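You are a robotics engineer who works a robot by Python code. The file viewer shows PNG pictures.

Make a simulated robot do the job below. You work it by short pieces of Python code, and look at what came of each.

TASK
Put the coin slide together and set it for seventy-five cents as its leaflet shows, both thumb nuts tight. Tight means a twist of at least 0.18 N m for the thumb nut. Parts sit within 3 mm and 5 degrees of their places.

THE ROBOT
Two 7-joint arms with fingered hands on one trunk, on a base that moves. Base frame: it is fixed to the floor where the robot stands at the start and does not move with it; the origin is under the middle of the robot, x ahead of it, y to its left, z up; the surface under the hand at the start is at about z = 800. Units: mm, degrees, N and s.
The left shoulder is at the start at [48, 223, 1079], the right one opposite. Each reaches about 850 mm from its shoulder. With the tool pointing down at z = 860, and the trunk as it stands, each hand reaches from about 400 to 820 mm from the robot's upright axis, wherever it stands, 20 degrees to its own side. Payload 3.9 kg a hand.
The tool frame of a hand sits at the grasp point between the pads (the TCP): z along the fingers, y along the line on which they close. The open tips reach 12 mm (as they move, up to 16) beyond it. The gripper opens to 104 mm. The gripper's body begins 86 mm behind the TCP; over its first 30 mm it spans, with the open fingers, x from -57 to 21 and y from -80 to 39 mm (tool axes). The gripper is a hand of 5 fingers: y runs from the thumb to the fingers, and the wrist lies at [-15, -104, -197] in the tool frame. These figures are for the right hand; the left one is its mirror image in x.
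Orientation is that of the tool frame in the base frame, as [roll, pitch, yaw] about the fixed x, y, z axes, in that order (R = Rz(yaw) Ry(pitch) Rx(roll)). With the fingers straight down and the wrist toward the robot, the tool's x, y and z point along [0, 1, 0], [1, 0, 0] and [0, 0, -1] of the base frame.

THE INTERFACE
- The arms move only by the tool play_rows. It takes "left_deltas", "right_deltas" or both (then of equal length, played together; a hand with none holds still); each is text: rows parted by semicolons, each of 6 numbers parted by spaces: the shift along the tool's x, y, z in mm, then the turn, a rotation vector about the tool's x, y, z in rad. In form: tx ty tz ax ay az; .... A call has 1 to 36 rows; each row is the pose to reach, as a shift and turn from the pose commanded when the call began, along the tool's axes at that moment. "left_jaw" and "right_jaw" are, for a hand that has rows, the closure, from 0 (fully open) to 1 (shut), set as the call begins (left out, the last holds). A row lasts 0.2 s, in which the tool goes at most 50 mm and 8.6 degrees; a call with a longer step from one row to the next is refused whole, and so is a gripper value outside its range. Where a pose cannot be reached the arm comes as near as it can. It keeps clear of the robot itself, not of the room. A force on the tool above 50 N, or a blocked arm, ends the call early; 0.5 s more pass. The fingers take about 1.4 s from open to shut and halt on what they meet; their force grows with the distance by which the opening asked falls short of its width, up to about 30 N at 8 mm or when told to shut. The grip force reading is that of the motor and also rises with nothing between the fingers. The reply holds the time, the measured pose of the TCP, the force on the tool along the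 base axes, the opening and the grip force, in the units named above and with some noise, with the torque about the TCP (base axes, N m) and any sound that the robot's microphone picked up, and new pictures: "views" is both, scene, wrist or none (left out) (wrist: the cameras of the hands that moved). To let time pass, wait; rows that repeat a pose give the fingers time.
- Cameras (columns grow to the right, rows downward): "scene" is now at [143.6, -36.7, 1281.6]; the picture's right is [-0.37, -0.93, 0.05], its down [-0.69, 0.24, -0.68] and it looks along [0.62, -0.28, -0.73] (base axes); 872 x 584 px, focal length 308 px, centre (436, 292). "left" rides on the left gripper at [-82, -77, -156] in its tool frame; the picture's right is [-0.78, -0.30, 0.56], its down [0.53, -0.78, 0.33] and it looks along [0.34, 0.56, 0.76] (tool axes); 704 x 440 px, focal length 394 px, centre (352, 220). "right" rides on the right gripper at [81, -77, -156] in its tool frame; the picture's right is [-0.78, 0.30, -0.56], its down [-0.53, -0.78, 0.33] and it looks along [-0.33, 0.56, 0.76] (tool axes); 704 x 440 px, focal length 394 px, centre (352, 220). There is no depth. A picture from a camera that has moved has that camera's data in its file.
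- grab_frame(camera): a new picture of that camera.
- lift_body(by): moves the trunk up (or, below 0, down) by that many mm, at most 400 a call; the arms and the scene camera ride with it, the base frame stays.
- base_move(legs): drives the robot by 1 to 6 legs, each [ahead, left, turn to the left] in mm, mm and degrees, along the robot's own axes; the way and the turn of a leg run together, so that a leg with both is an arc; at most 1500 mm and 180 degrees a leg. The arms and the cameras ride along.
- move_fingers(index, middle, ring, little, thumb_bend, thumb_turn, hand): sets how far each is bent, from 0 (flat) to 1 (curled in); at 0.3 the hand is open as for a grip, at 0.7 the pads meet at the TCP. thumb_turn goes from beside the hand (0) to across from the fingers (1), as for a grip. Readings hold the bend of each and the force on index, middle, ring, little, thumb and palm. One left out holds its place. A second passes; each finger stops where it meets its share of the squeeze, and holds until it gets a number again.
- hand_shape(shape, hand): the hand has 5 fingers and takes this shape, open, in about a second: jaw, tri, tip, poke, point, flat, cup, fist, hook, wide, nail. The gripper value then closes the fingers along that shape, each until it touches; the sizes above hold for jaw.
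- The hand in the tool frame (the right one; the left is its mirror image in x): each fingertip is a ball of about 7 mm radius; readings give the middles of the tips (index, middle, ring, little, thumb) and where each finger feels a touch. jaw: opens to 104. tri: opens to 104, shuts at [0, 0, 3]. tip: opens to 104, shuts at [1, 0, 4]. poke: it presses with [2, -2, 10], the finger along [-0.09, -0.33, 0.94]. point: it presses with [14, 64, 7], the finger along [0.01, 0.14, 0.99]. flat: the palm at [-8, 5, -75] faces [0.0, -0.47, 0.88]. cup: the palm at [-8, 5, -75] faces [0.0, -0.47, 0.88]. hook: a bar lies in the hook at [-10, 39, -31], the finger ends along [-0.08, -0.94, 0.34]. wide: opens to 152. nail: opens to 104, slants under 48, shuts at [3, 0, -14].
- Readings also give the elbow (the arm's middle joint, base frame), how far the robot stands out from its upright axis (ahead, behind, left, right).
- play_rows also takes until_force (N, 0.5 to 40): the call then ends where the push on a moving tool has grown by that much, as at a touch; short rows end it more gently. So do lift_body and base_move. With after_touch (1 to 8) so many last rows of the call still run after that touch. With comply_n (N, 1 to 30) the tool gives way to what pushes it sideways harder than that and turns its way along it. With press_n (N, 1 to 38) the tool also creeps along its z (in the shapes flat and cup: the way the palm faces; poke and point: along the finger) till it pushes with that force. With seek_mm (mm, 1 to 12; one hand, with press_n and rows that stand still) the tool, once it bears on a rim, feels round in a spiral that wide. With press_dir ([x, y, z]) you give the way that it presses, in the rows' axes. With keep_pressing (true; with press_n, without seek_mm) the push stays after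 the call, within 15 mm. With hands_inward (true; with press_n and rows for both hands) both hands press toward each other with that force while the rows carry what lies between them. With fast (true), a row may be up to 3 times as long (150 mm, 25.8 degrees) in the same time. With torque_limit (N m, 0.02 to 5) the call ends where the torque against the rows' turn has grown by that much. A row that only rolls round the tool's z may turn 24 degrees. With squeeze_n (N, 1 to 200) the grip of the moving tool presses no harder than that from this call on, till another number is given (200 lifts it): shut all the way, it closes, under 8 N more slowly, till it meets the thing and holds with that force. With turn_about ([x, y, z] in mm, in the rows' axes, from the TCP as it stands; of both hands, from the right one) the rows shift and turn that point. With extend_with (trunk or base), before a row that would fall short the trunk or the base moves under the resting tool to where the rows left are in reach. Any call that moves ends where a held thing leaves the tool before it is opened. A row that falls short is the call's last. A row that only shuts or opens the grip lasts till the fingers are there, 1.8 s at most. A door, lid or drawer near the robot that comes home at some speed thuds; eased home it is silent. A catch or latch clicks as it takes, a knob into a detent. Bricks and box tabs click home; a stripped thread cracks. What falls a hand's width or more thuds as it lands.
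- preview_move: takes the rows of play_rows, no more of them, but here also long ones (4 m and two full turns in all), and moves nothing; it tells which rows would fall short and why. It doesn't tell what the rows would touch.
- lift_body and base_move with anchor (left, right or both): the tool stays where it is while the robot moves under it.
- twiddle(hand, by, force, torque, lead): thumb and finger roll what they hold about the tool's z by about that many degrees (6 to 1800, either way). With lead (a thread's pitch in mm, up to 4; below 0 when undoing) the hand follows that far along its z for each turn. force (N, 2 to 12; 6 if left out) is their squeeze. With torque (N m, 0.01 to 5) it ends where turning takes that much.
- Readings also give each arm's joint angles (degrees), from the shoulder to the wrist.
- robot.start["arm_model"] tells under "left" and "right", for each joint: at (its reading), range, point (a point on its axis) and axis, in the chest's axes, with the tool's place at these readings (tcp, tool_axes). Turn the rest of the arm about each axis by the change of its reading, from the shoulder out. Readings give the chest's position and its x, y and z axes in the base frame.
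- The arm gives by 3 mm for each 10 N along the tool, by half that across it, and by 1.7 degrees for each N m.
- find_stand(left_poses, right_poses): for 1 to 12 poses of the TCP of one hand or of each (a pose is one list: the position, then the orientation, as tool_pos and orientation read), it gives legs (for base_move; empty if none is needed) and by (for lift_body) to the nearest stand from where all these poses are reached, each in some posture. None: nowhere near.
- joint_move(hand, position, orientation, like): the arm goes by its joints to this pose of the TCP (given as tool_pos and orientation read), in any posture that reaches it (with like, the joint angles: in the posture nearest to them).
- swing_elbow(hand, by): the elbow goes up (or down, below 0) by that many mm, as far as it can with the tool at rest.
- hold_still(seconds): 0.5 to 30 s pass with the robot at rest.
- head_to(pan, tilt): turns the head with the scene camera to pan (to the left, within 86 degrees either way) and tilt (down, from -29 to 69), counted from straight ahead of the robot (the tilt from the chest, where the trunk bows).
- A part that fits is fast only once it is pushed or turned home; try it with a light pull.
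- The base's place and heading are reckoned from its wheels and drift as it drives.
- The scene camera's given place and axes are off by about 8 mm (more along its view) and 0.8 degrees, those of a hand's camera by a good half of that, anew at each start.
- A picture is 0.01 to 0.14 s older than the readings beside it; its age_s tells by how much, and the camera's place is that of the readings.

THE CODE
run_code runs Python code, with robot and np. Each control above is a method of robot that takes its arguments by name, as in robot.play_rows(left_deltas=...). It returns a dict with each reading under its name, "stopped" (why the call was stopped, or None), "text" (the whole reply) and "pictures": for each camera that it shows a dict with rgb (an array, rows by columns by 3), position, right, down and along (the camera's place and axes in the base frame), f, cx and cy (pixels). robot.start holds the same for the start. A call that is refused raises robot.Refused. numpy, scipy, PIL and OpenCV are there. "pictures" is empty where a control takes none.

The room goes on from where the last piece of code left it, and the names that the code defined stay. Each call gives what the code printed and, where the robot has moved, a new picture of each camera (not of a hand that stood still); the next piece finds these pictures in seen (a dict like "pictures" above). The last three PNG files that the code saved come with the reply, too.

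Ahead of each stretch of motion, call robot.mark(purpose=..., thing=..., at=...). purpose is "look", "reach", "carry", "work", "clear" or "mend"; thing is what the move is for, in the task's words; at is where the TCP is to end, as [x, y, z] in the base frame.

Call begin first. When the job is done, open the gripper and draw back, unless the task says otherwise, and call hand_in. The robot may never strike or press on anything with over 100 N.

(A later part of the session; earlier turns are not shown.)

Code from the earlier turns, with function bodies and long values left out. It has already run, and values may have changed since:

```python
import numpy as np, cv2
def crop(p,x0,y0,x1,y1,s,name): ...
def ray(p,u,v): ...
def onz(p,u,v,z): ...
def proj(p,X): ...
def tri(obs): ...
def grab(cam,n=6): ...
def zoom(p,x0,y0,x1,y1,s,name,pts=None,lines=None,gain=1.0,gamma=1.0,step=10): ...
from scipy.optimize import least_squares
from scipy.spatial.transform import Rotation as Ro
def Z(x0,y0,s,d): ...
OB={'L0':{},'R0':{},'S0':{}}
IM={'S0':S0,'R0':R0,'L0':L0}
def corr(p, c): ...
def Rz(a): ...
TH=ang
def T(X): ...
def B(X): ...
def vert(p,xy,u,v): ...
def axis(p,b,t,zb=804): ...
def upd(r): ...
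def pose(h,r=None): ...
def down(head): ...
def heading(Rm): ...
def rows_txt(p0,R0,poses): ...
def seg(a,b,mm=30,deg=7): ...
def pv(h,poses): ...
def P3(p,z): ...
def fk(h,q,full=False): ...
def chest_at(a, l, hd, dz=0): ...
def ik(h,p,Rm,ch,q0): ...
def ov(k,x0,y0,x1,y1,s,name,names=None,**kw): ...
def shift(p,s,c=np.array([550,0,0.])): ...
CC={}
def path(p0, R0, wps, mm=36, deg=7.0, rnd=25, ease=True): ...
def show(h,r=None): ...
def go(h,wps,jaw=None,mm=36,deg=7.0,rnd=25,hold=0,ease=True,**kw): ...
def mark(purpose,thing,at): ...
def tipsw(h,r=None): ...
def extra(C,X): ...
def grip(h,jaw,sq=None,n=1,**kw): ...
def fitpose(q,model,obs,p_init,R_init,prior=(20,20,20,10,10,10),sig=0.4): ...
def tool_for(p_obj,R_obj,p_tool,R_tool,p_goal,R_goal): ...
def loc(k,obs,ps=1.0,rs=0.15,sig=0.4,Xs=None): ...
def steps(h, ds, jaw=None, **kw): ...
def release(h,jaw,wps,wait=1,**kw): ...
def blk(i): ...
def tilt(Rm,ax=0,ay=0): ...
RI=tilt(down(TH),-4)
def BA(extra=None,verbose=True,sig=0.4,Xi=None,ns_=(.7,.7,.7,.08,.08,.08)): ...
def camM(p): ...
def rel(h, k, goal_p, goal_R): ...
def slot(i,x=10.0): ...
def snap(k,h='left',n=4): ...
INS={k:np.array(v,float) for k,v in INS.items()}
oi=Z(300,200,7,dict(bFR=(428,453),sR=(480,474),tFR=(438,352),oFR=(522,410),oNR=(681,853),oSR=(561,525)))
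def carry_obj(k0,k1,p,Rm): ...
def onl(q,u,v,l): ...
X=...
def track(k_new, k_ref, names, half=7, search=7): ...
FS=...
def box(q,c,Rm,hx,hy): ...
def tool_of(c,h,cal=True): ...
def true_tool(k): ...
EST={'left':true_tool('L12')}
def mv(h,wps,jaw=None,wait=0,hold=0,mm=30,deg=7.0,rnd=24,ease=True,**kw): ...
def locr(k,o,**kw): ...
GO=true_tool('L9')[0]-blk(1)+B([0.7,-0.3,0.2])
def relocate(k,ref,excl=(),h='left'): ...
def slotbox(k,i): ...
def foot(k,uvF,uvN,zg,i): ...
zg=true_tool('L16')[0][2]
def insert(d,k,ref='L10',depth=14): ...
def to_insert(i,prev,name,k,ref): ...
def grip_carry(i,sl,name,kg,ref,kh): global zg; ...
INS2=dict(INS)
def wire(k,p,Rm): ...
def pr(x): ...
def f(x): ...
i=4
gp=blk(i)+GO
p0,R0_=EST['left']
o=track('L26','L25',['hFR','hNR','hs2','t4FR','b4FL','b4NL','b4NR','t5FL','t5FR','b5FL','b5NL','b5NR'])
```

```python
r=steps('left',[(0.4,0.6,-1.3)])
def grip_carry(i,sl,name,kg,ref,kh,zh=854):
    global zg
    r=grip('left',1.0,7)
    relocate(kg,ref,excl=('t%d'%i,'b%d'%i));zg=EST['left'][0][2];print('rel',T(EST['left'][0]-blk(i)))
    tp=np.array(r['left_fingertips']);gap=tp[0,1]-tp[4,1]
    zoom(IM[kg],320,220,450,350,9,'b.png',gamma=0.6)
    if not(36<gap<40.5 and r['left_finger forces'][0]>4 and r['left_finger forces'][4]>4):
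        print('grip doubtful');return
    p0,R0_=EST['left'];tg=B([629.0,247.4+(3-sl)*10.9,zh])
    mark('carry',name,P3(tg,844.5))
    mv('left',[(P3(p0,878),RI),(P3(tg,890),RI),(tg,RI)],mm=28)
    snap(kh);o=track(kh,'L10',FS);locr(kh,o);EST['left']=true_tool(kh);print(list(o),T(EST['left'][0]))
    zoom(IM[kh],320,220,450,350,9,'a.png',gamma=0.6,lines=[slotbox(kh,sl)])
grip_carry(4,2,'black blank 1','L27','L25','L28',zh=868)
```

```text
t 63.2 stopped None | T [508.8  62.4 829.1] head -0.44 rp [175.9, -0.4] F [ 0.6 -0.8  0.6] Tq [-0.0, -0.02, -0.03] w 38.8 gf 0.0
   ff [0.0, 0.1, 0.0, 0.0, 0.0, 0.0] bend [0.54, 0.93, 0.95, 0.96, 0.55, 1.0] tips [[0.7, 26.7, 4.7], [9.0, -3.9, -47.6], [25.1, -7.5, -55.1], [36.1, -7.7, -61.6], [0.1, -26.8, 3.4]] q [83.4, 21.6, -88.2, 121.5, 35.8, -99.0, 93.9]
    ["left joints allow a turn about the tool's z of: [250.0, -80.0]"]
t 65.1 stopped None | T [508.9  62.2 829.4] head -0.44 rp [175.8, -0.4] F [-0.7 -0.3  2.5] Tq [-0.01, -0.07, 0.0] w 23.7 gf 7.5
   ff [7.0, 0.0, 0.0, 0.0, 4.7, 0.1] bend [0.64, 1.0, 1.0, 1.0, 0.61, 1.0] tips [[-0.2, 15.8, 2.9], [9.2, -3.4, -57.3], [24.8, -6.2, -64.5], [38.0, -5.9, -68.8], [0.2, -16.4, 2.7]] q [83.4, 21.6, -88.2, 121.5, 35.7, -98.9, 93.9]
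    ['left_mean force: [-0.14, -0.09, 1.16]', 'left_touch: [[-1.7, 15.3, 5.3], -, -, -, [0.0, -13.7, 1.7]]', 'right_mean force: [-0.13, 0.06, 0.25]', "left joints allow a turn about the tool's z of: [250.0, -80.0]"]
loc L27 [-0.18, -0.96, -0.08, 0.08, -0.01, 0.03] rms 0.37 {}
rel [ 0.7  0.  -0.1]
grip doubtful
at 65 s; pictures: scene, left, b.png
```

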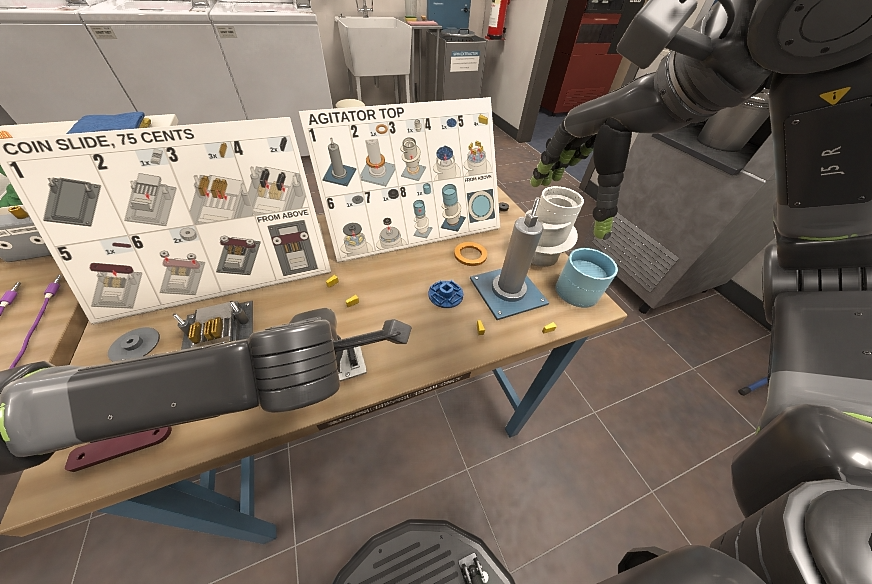

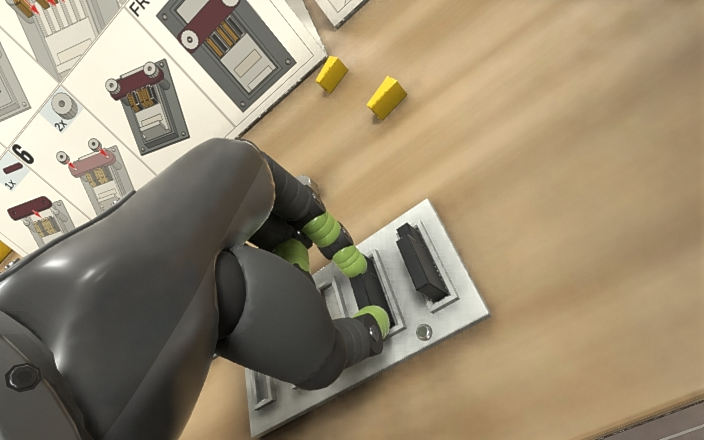

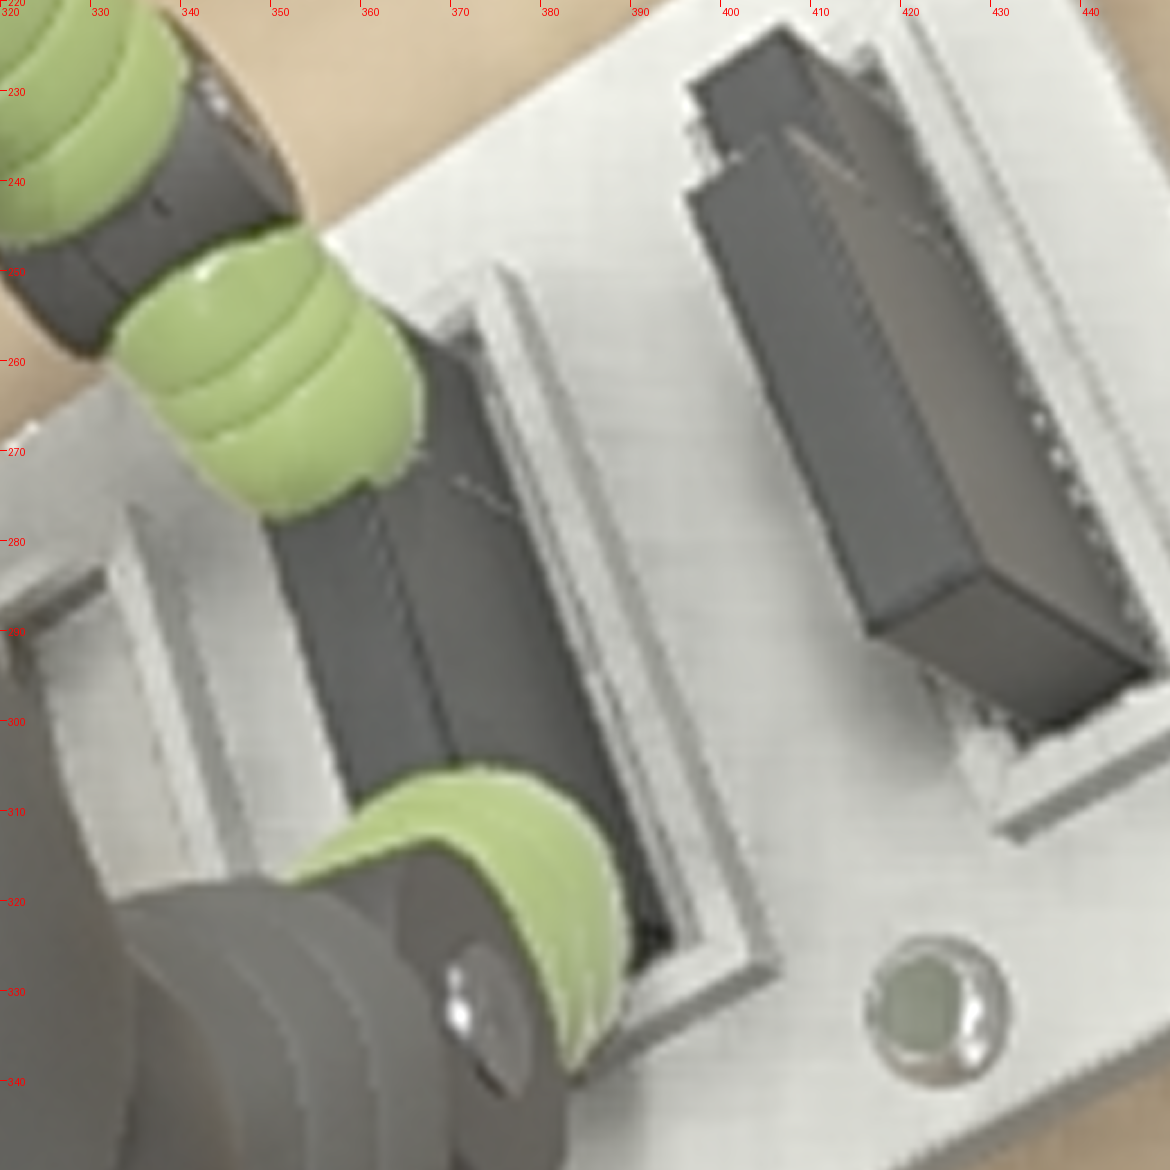

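```python
r=grip('left',1.0,3.5,n=2)
relocate('L27','L25',excl=('t4','b4'));print('rel',T(EST['left'][0]-blk(4)))
zoom(IM['L27'],320,220,450,350,9,'b.png',gamma=0.6)
```

```text
t 66.0 stopped None | T [510.4  61.9 829.6] head -0.44 rp [175.7, -0.4] F [-1.7 -0.1  4.2] Tq [0.0, -0.08, 0.01] w 22.2 gf 3.5
   ff [6.5, 0.0, 0.0, 0.0, 2.8, 0.1] bend [0.63, 0.99, 1.0, 1.0, 0.61, 1.0] tips [[-0.5, 15.9, 3.7], [7.6, -3.1, -55.8], [25.4, -5.1, -62.7], [38.0, -5.9, -68.8], [0.2, -16.4, 2.7]] q [83.4, 21.7, -88.2, 121.5, 35.7, -98.8, 93.8]
    ['left_mean force: [-0.73, -0.36, 3.65]', 'left_touch: [[-1.5, 16.0, 8.4], -, -, -, [0.5, -14.6, 3.2]]', 'right_mean force: [0.13, 0.19, -0.08]', "left joints allow a turn about the tool's z of: [250.0, -80.0]"]
loc L27 [-0.22, -1.04, -0.22, 0.06, -0.02, 0.01] rms 0.35 {}
rel [1.  0.4 0.3]
at 66 s; pictures: scene, b.png
```

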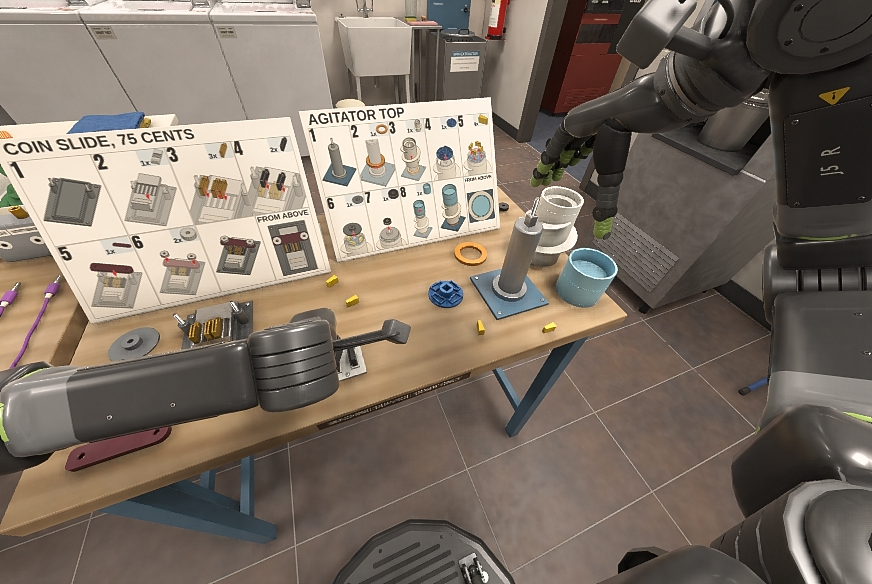

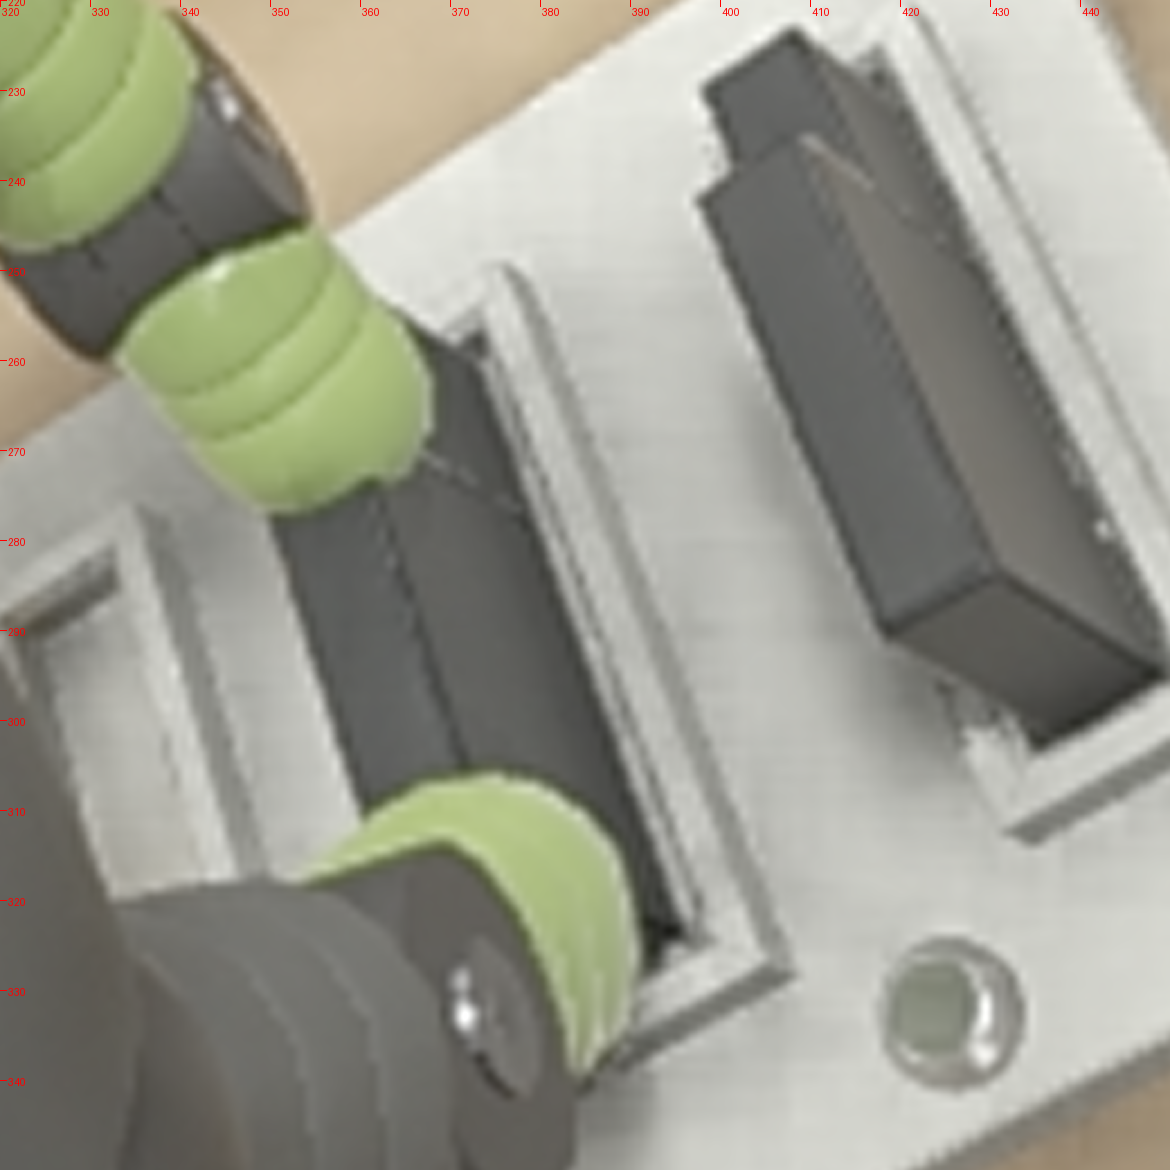

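```python
mark('carry','black blank 1',B([629,258.3,844.5]))
r=steps('left',[(0,0,2),(0,0,5),(0,0,9),(0,0,13)])
relocate('L28','L25',excl=('t4','b4'));print('rel',T(EST['left'][0]-blk(4)))
zoom(IM['L28'],320,220,450,350,9,'b.png',gamma=0.6)
```

```text
t 67.3 stopped None | T [509.7  61.1 841.1] head -0.44 rp [175.9, -0.4] F [-0.5 -0.4  0. ] Tq [0.01, 0.0, -0.05] w 22.9 gf 3.5
   ff [1.9, 0.0, 0.0, 0.0, 1.9, 0.0] bend [0.63, 0.98, 1.0, 1.0, 0.61, 1.0] tips [[-1.1, 16.1, 3.8], [8.5, -3.4, -55.2], [25.1, -6.4, -62.7], [37.4, -6.6, -68.0], [0.2, -16.4, 2.7]] q [84.3, 21.5, -86.7, 121.8, 37.4, -100.0, 93.3]
    ['left_touch: [[-1.8, 14.1, 3.1], -, -, -, [-0.2, -13.5, 1.5]]', "left joints allow a turn about the tool's z of: [250.0, -80.0]"]
loc L28 [0.43, 0.17, -0.76, -0.0, 0.04, 0.02] rms 0.36 {}
rel [ 1.3 -0.  11.6]
at 67 s; pictures: scene, left, b.png
```

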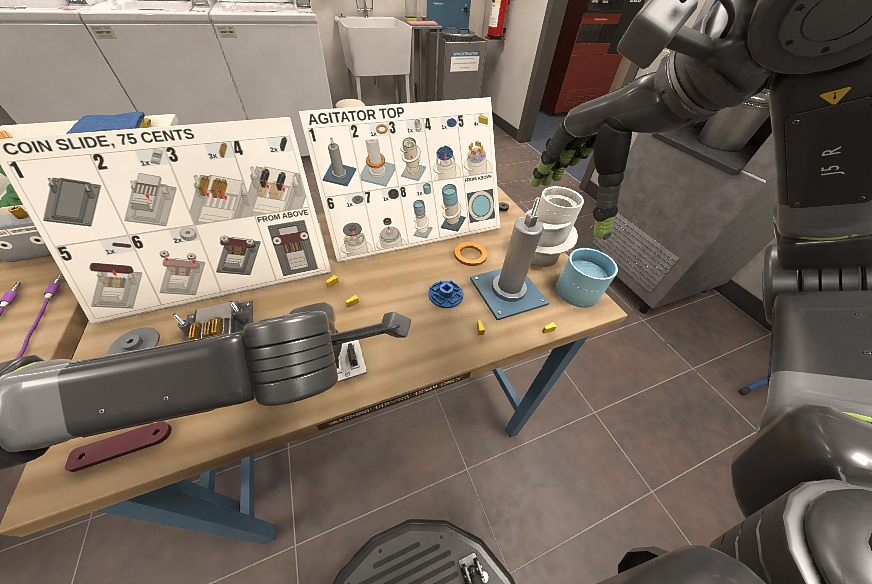

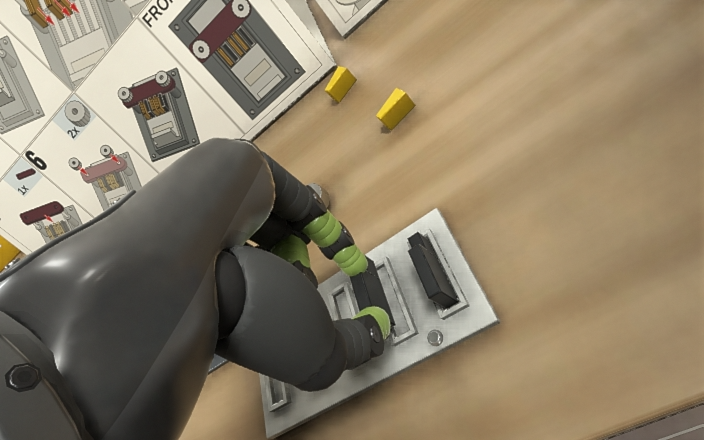

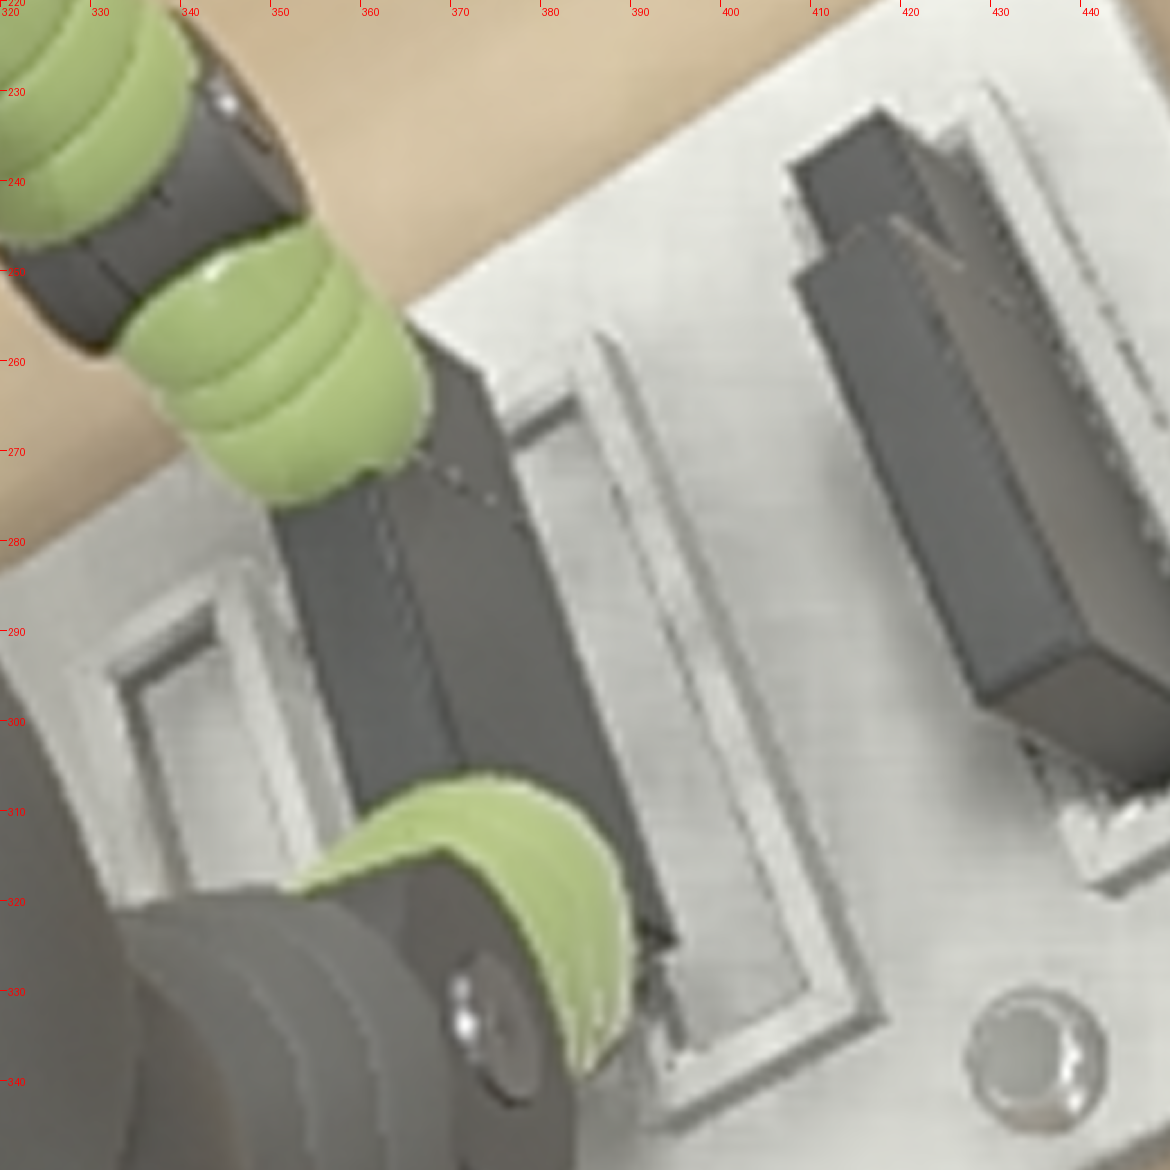

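```python
zg=blk(4)[2]+0.0
p0,R0_=EST['left'];tg=B([629.3,257.5,869])
mv('left',[(P3(p0,878),RI),(P3(tg,888),RI),(tg,RI)],mm=26)
snap('L29');o=track('L29','L10',FS);locr('L29',o);EST['left']=true_tool('L29');print(list(o),T(EST['left'][0]))
zoom(IM['L29'],320,230,450,360,9,'a.png',gamma=0.6,lines=[slotbox('L29',2)])
```

```text
t 70.2 stopped None | T [627.4 257.8 870. ] head 0.1 rp [175.6, 0.2] F [-0.7 -0.4  0.4] Tq [-0.02, -0.01, 0.02] w 22.9 gf 3.2
   ff [2.0, 0.0, 0.1, 0.1, 1.9, 0.0] bend [0.63, 0.98, 1.0, 1.0, 0.61, 1.0] tips [[-1.1, 16.1, 3.8], [8.5, -3.4, -55.2], [25.1, -6.4, -62.7], [37.4, -6.6, -68.0], [0.2, -16.4, 2.7]] q [85.3, 51.3, -78.7, 110.5, 47.7, -73.0, 62.6]
    ['left_touch: [[-1.1, 13.8, 4.5], -, -, -, [-0.6, -14.7, 1.3]]', "left joints allow a turn about the tool's z of: [200.0, -130.0]"]
loc L29 [-0.11, -0.53, -0.96, -0.01, 0.01, -0.12] rms 1.73 {'F34': [-7.0, 5.2]}
loc L29 [-0.1, -0.54, -0.97, 0.01, 0.02, -0.09] rms 0.3 {}
['sFR', 'sNR', 'pFR', 'Slb1', 'Slb2', 'Slb3', 'Slb4', 'SdFR', 'N12', 'N45', 'F34', 'F45', 'stR'] [627.7 258.6 869.4]
at 70 s; pictures: scene, left, a.png
```

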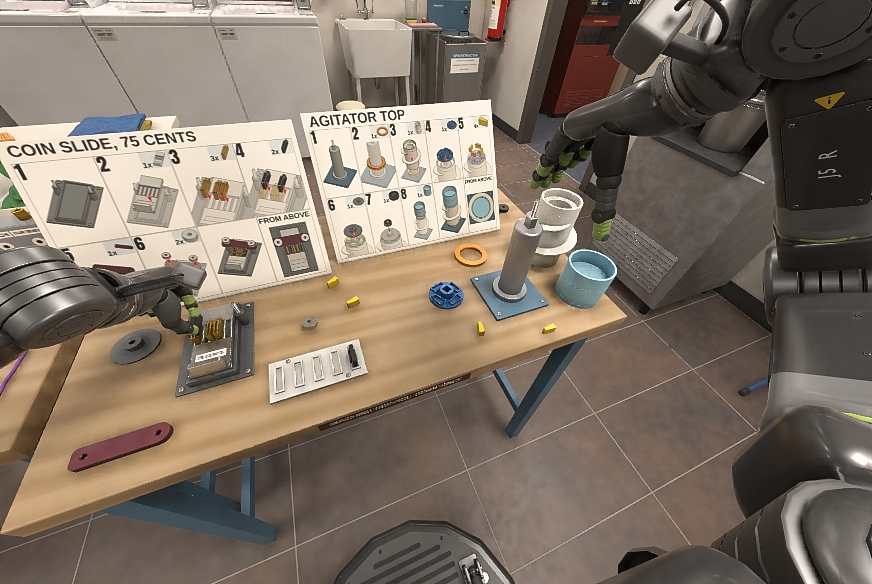

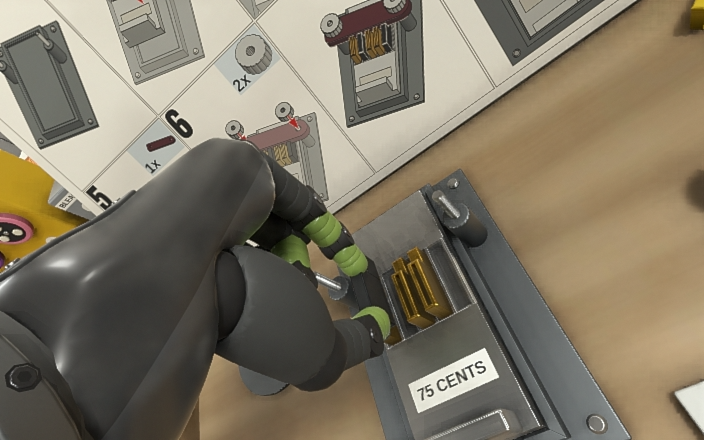

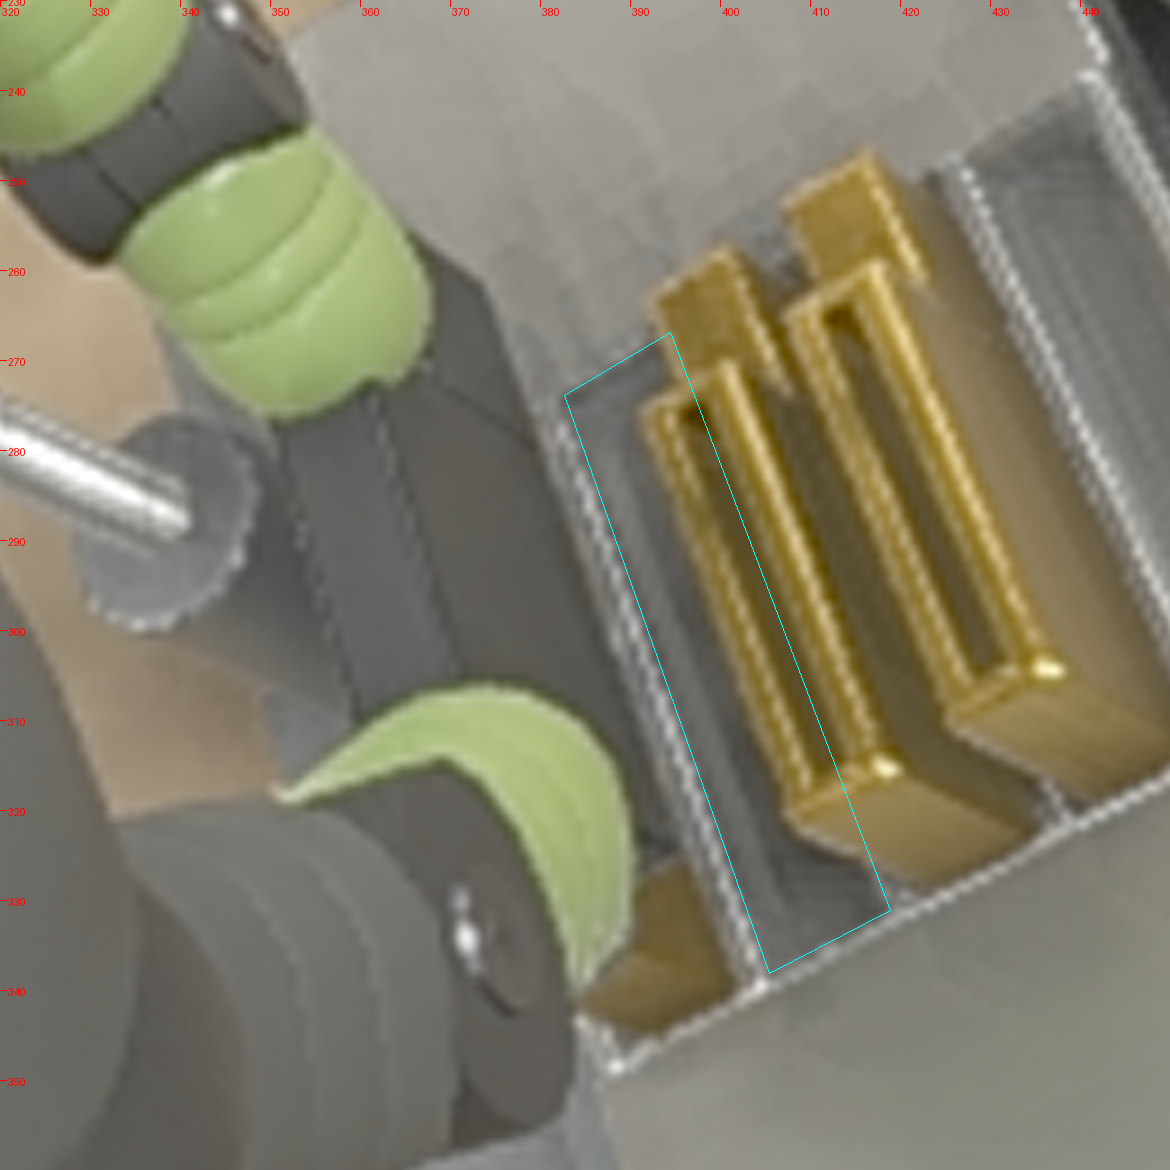

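```python
def fit_ins(k,pts,lines,x0,sg):
    q=CC[k]
    def f(x):
        p,Rm=pr(x);r=[((proj(q,p+Rm@INS2[n])-uv)/0.5) for n,uv in pts.items()]
        for (n1,n2),px in lines:
            a,b=proj(q,np.array([p+Rm@INS2[n1],p+Rm@INS2[n2]]));n=np.array([(b-a)[1],-(b-a)[0]]);n/=np.linalg.norm(n)
            r.append((np.array(px)-a)@n/0.5)
        r.append((x-x0)/np.array(sg));return np.concatenate(r)
    s=least_squares(f,x0);print('pose',s.x,'res',s.fun);return pr(s.x)
zz=lambda u,v,x0=320,y0=230,s=9:(x0+u/s,y0+v/s)
tz=EST['left'][0][2]
pb,Rb=fit_ins('L29',dict(oFR=zz(484,286),oNR=zz(679,855),oSR=zz(538,445)),[(('bFR','bNR'),[zz(374,400),zz(462,675)]),(('bFL','bNL'),[zz(274,440),zz(358,720)]),(('tFR','oFR'),[zz(415,233)])],np.array([633,258.5,tz-22.3,0,0,0]),[5,5,0.6,5,4,4])
for n in ('oFR','oNR','bFR','bNR','bFL'): print(n,T(pb+Rb@INS[n]))
zoom(IM['L29'],320,230,450,360,9,'a.png',gamma=0.6,lines=wire('L29',pb,Rb))
```

```text
pose [632.3 258.8 847.2  -0.    2.5   0.9] res [ 0.  -0.4  0.   0.1  0.  -0.5 -0.2  0.5 -0.9  0.   1.1 -0.1  0.1  0.1
 -0.   0.6  0.2]
oFR [652.1 255.9 846.4]
oNR [612.6 255.3 848.1]
bFR [641.1 255.7 868.9]
bNR [613.5 255.3 870.1]
bFL [641.  262.2 868.9]
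at 70 s; pictures: a.png
```

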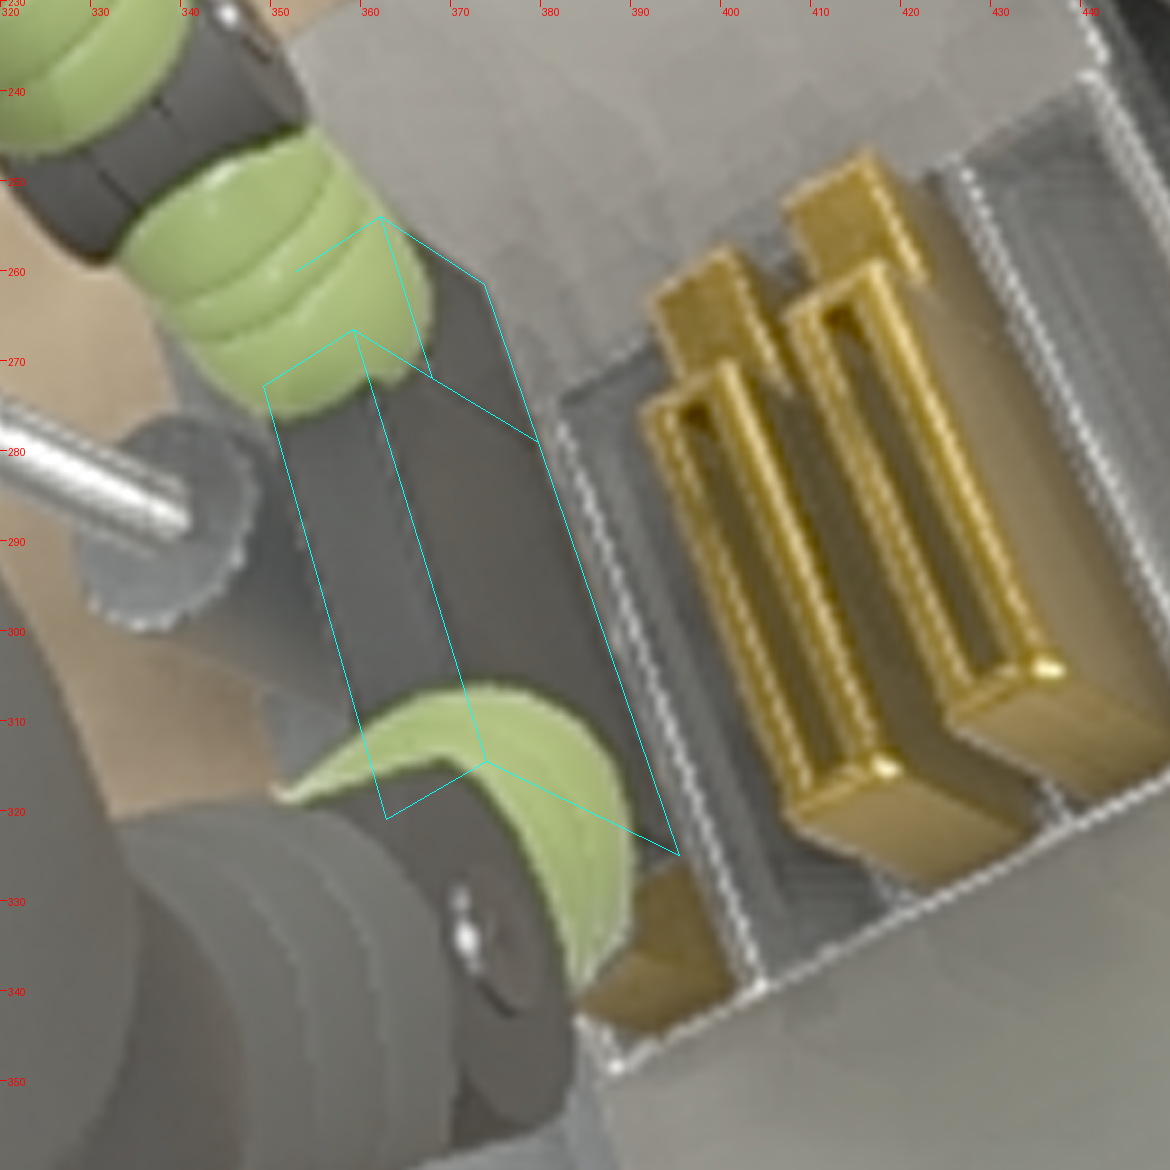

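```python
pt,Rt=tool_for(pb,Rb,*EST['left'],B([634.6,258.1,830.5]),Rz(TH)@Ro.from_euler('y',0.7,degrees=True).as_matrix())
print(T(pt))
mv('left',[(pt+[0,0,14],Rt),(pt,Rt)],mm=6,rnd=4)
snap('L30');o=track('L30','L10',FS);locr('L30',o);EST['left']=true_tool('L30');print(list(o),T(EST['left'][0]))
pb2,Rb2=carry_obj('L29','L30',pb,Rb);print(T(pb2),Ro.from_matrix(Rz(-TH)@Rb2).as_euler('xyz',degrees=True))
zoom(IM['L30'],320,230,450,360,9,'a.png',gamma=0.6,lines=wire('L30',pb2,Rb2)+[slotbox('L30',2)])
```

```text
[629.3 257.9 852.6]
t 72.2 stopped None | T [630.2 257.5 853.5] head -0.63 rp [173.8, -0.2] F [-0.7  0.3 -0.1] Tq [-0.01, -0.03, -0.02] w 22.9 gf 3.3
   ff [2.0, 0.1, 0.0, 0.0, 1.9, 0.0] bend [0.63, 0.98, 1.0, 1.0, 0.61, 1.0] tips [[-1.1, 16.1, 3.8], [8.5, -3.4, -55.2], [25.1, -6.4, -62.7], [37.4, -6.6, -68.0], [0.2, -16.4, 2.7]] q [82.9, 51.5, -79.5, 111.0, 43.3, -70.5, 63.7]
    ['left_touch: [[-0.3, 14.1, 3.5], -, -, -, [-0.6, -13.8, 2.2]]', "left joints allow a turn about the tool's z of: [200.0, -120.0]"]
loc L30 [0.18, 0.66, 0.1, 0.0, -0.0, -0.13] rms 0.46 {'SdFR': [0.3, -1.5]}
loc L30 [0.19, 0.63, 0.26, -0.03, -0.0, -0.15] rms 0.3 {}
['sFR', 'pFR', 'Slb1', 'Slb2', 'Slb3', 'Slb4', 'SdFR', 'N45', 'F45', 'stR'] [629.9 257.8 853.1]
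[635.2 258.2 831.1] [0.3 0.6 0.2]
at 72 s; pictures: scene, left, a.png
```

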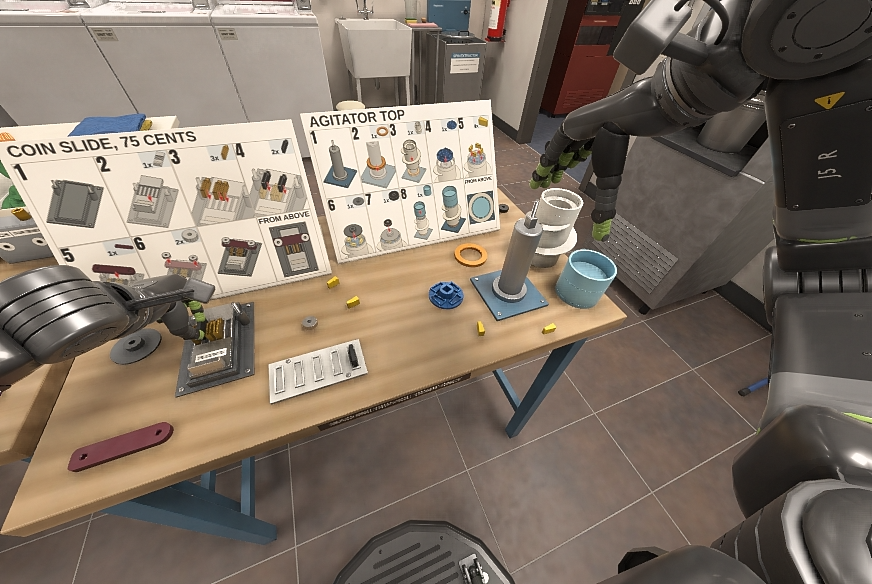

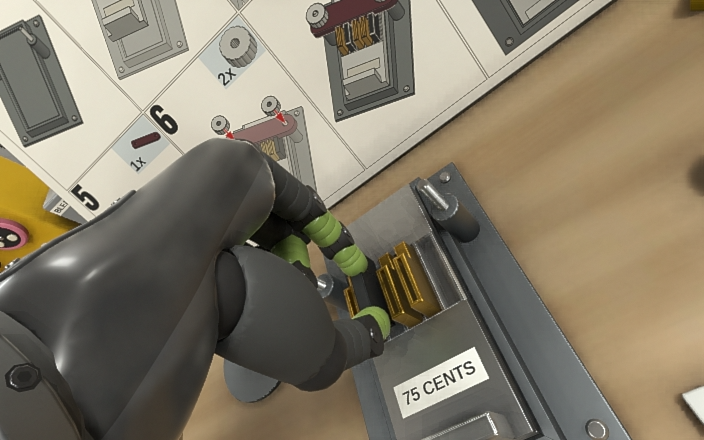

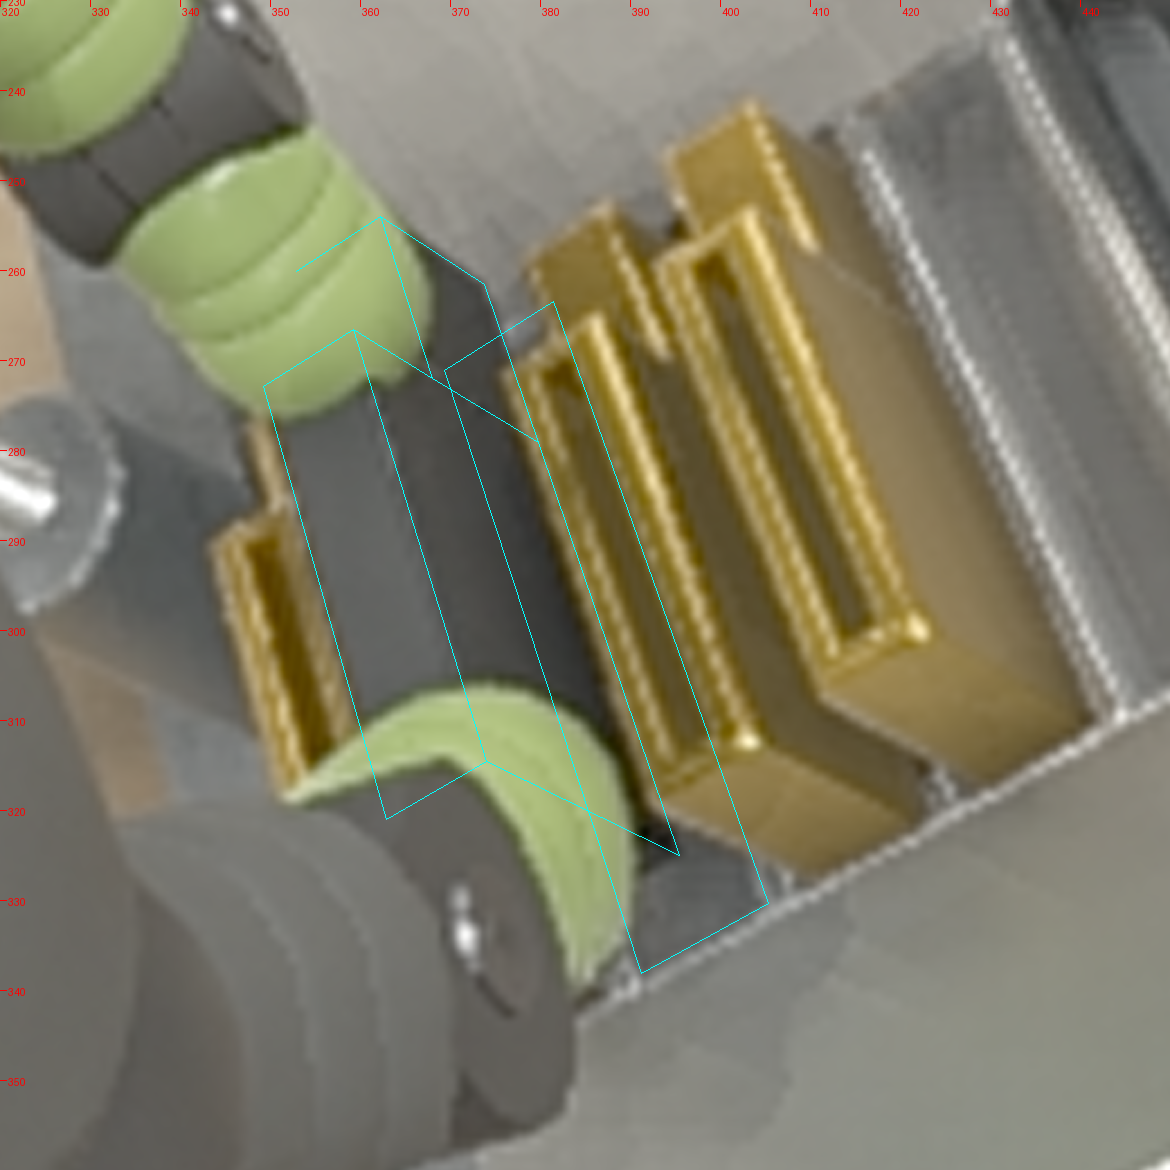

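```python
r=steps('left',[(-0.3,0,-z) for z in (1.5,3,4.5,6,7.5,9)],until_force=2)
snap('L31');o=track('L31','L10',FS);locr('L31',o);EST['left']=true_tool('L31');print(list(o),T(EST['left'][0]))
pb2,Rb2=carry_obj('L29','L31',pb,Rb);print(T(pb2),Ro.from_matrix(Rz(-TH)@Rb2).as_euler('xyz',degrees=True))
zoom(IM['L31'],320,230,450,360,9,'a.png',gamma=0.6,lines=wire('L31',pb2,Rb2))
```

```text
t 73.9 stopped stopped in row 6 (left hand): the force on the tool changed by as much as was asked; the commanded pose now lies on the row's line, as far along as the tool got | T [629.5 257.4 847.5] head -0.62 rp [173.9, -0.1] F [ 0.1  0.  -0.1] Tq [0.03, -0.01, -0.03] w 23.0 gf 3.8
   ff [1.6, 0.0, 0.0, 0.1, 2.0, 0.0] bend [0.63, 0.98, 1.0, 1.0, 0.61, 1.0] tips [[-1.1, 16.1, 3.8], [8.5, -3.4, -55.2], [25.1, -6.4, -62.7], [37.4, -6.6, -68.0], [0.2, -16.4, 2.7]] q [82.1, 51.5, -79.6, 111.0, 42.6, -70.2, 64.1]
    ['left_touch: [[-0.6, 13.6, 4.2], -, -, -, [-0.3, -13.9, 1.1]]', "left joints allow a turn about the tool's z of: [200.0, -120.0]", "stopped in row 6 (left hand): the force on the tool changed by as much as was asked; the commanded pose now lies on the row's line, as far along as the tool got"]
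loc L31 [-0.57, -0.42, -0.21, 0.05, 0.0, -0.14] rms 0.46 {'SdFR': [0.3, -1.1], 'F45': [0.1, 1.3]}
['sFR', 'pFR', 'Slb1', 'Slb2', 'Slb3', 'Slb4', 'SdFR', 'N45', 'F45', 'stR'] [628.8 257.4 847.2]
[634.2 257.8 825.1] [0.3 0.6 0.2]
at 74 s; pictures: scene, left, a.png
```

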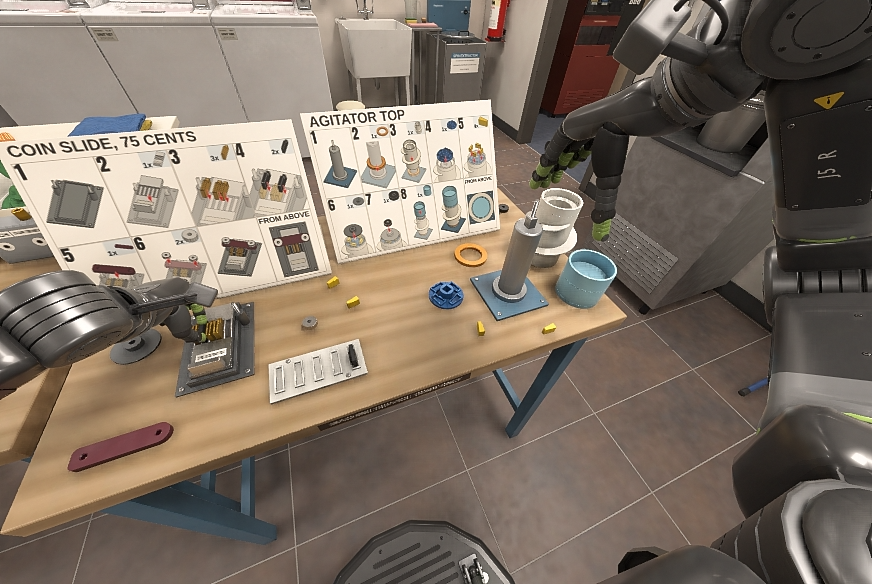

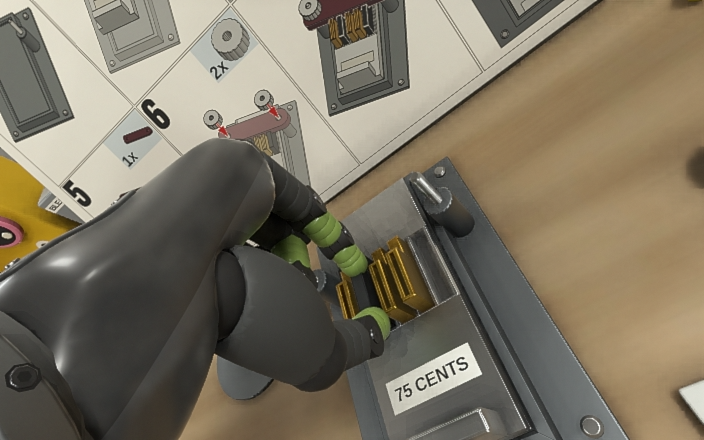

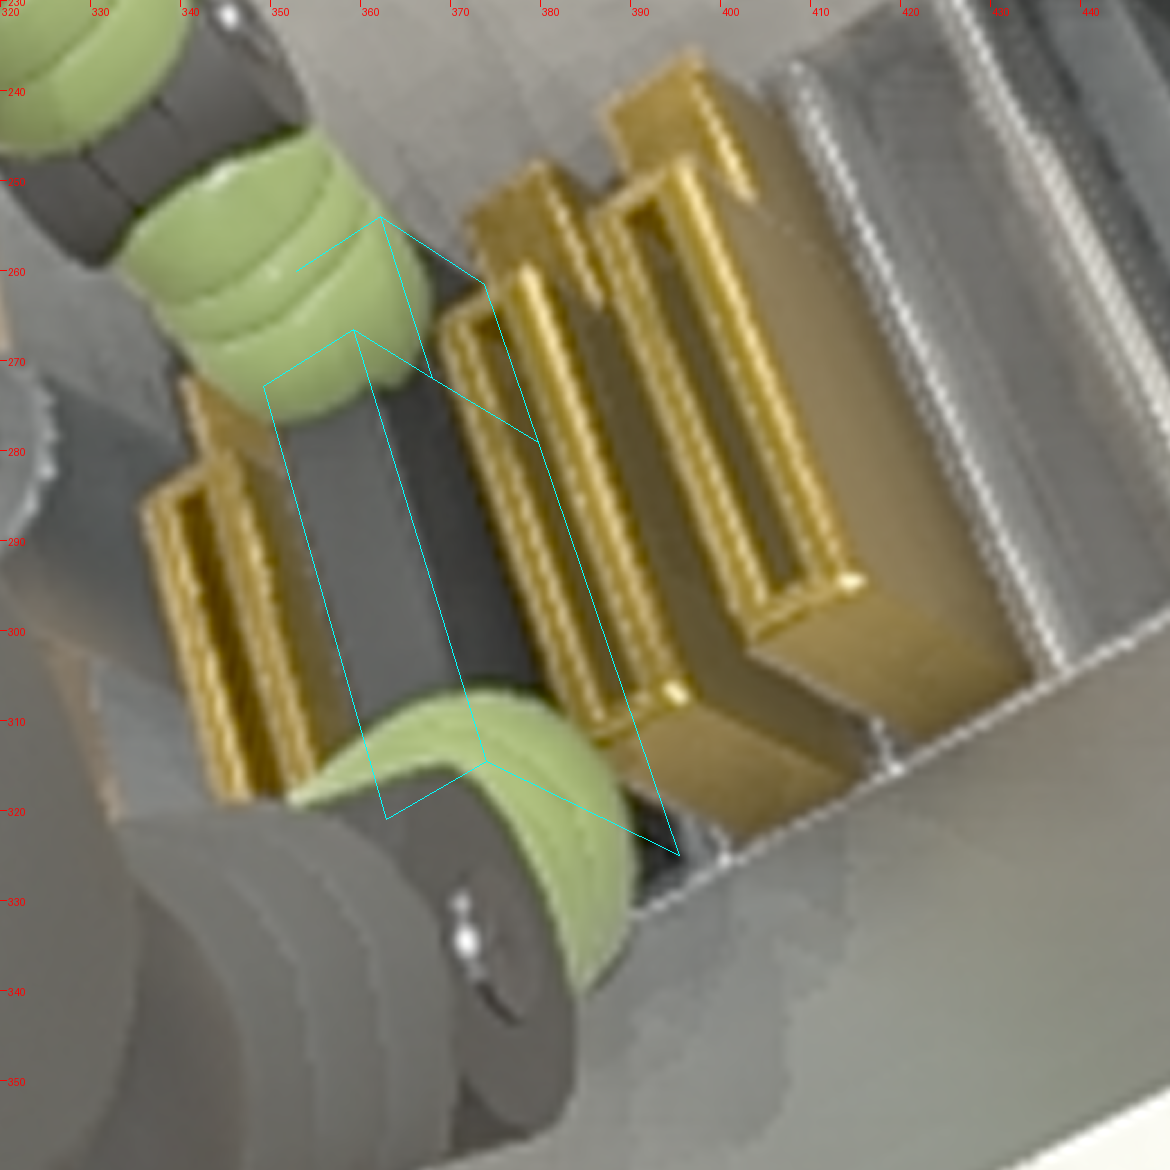

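```python
mark('clear','black blank 1',P3(EST['left'][0],882))
r=grip('left',0.63)
snap('L32');o=track('L32','L10',FS);locr('L32',o);EST['left']=true_tool('L32');print(list(o),T(EST['left'][0]))
def seat(i): return B([634.5,247.2+(3-i)*10.9,821.4]),Rz(TH)
zoom(IM['L32'],320,230,450,360,9,'a.png',gamma=0.6,lines=wire('L32',*seat(2))[:4]+wire('L32',*seat(1))[:4]+wire('L32',*seat(3))[:4]+wire('L32',*seat(4))[:4])
zoom(IM['L32'],320,230,450,360,9,'b.png',gamma=0.6)
```

```text
t 75.4 stopped None | T [629.6 257.4 847.7] head -0.52 rp [173.7, -0.1] F [0.9 0.6 0. ] Tq [-0.02, -0.01, 0.01] w 35.6 gf 0.1
   ff [0.1, 0.0, 0.0, 0.0, 0.1, 0.1] bend [0.54, 0.93, 0.95, 0.97, 0.56, 1.0] tips [[0.1, 27.5, 4.9], [9.0, -3.9, -47.7], [24.6, -6.9, -55.9], [36.6, -9.8, -63.2], [0.1, -27.0, 3.3]] q [82.1, 51.5, -79.6, 111.0, 42.5, -70.2, 64.1]
    ['left_mean force: [-0.3, 0.36, 0.38]', 'right_mean force: [-0.07, 0.13, 0.01]', "left joints allow a turn about the tool's z of: [200.0, -120.0]"]
loc L32 [-0.44, -0.38, -0.33, 0.07, -0.03, -0.14] rms 0.4 {'SdFR': [0.5, -1.2]}
['sFR', 'pFR', 'Slb1', 'Slb2', 'Slb3', 'Slb4', 'SdFR', 'N34', 'N45', 'F45', 'stR'] [628.9 257.4 847.5]
at 75 s; pictures: scene, left, a.png, b.png
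```

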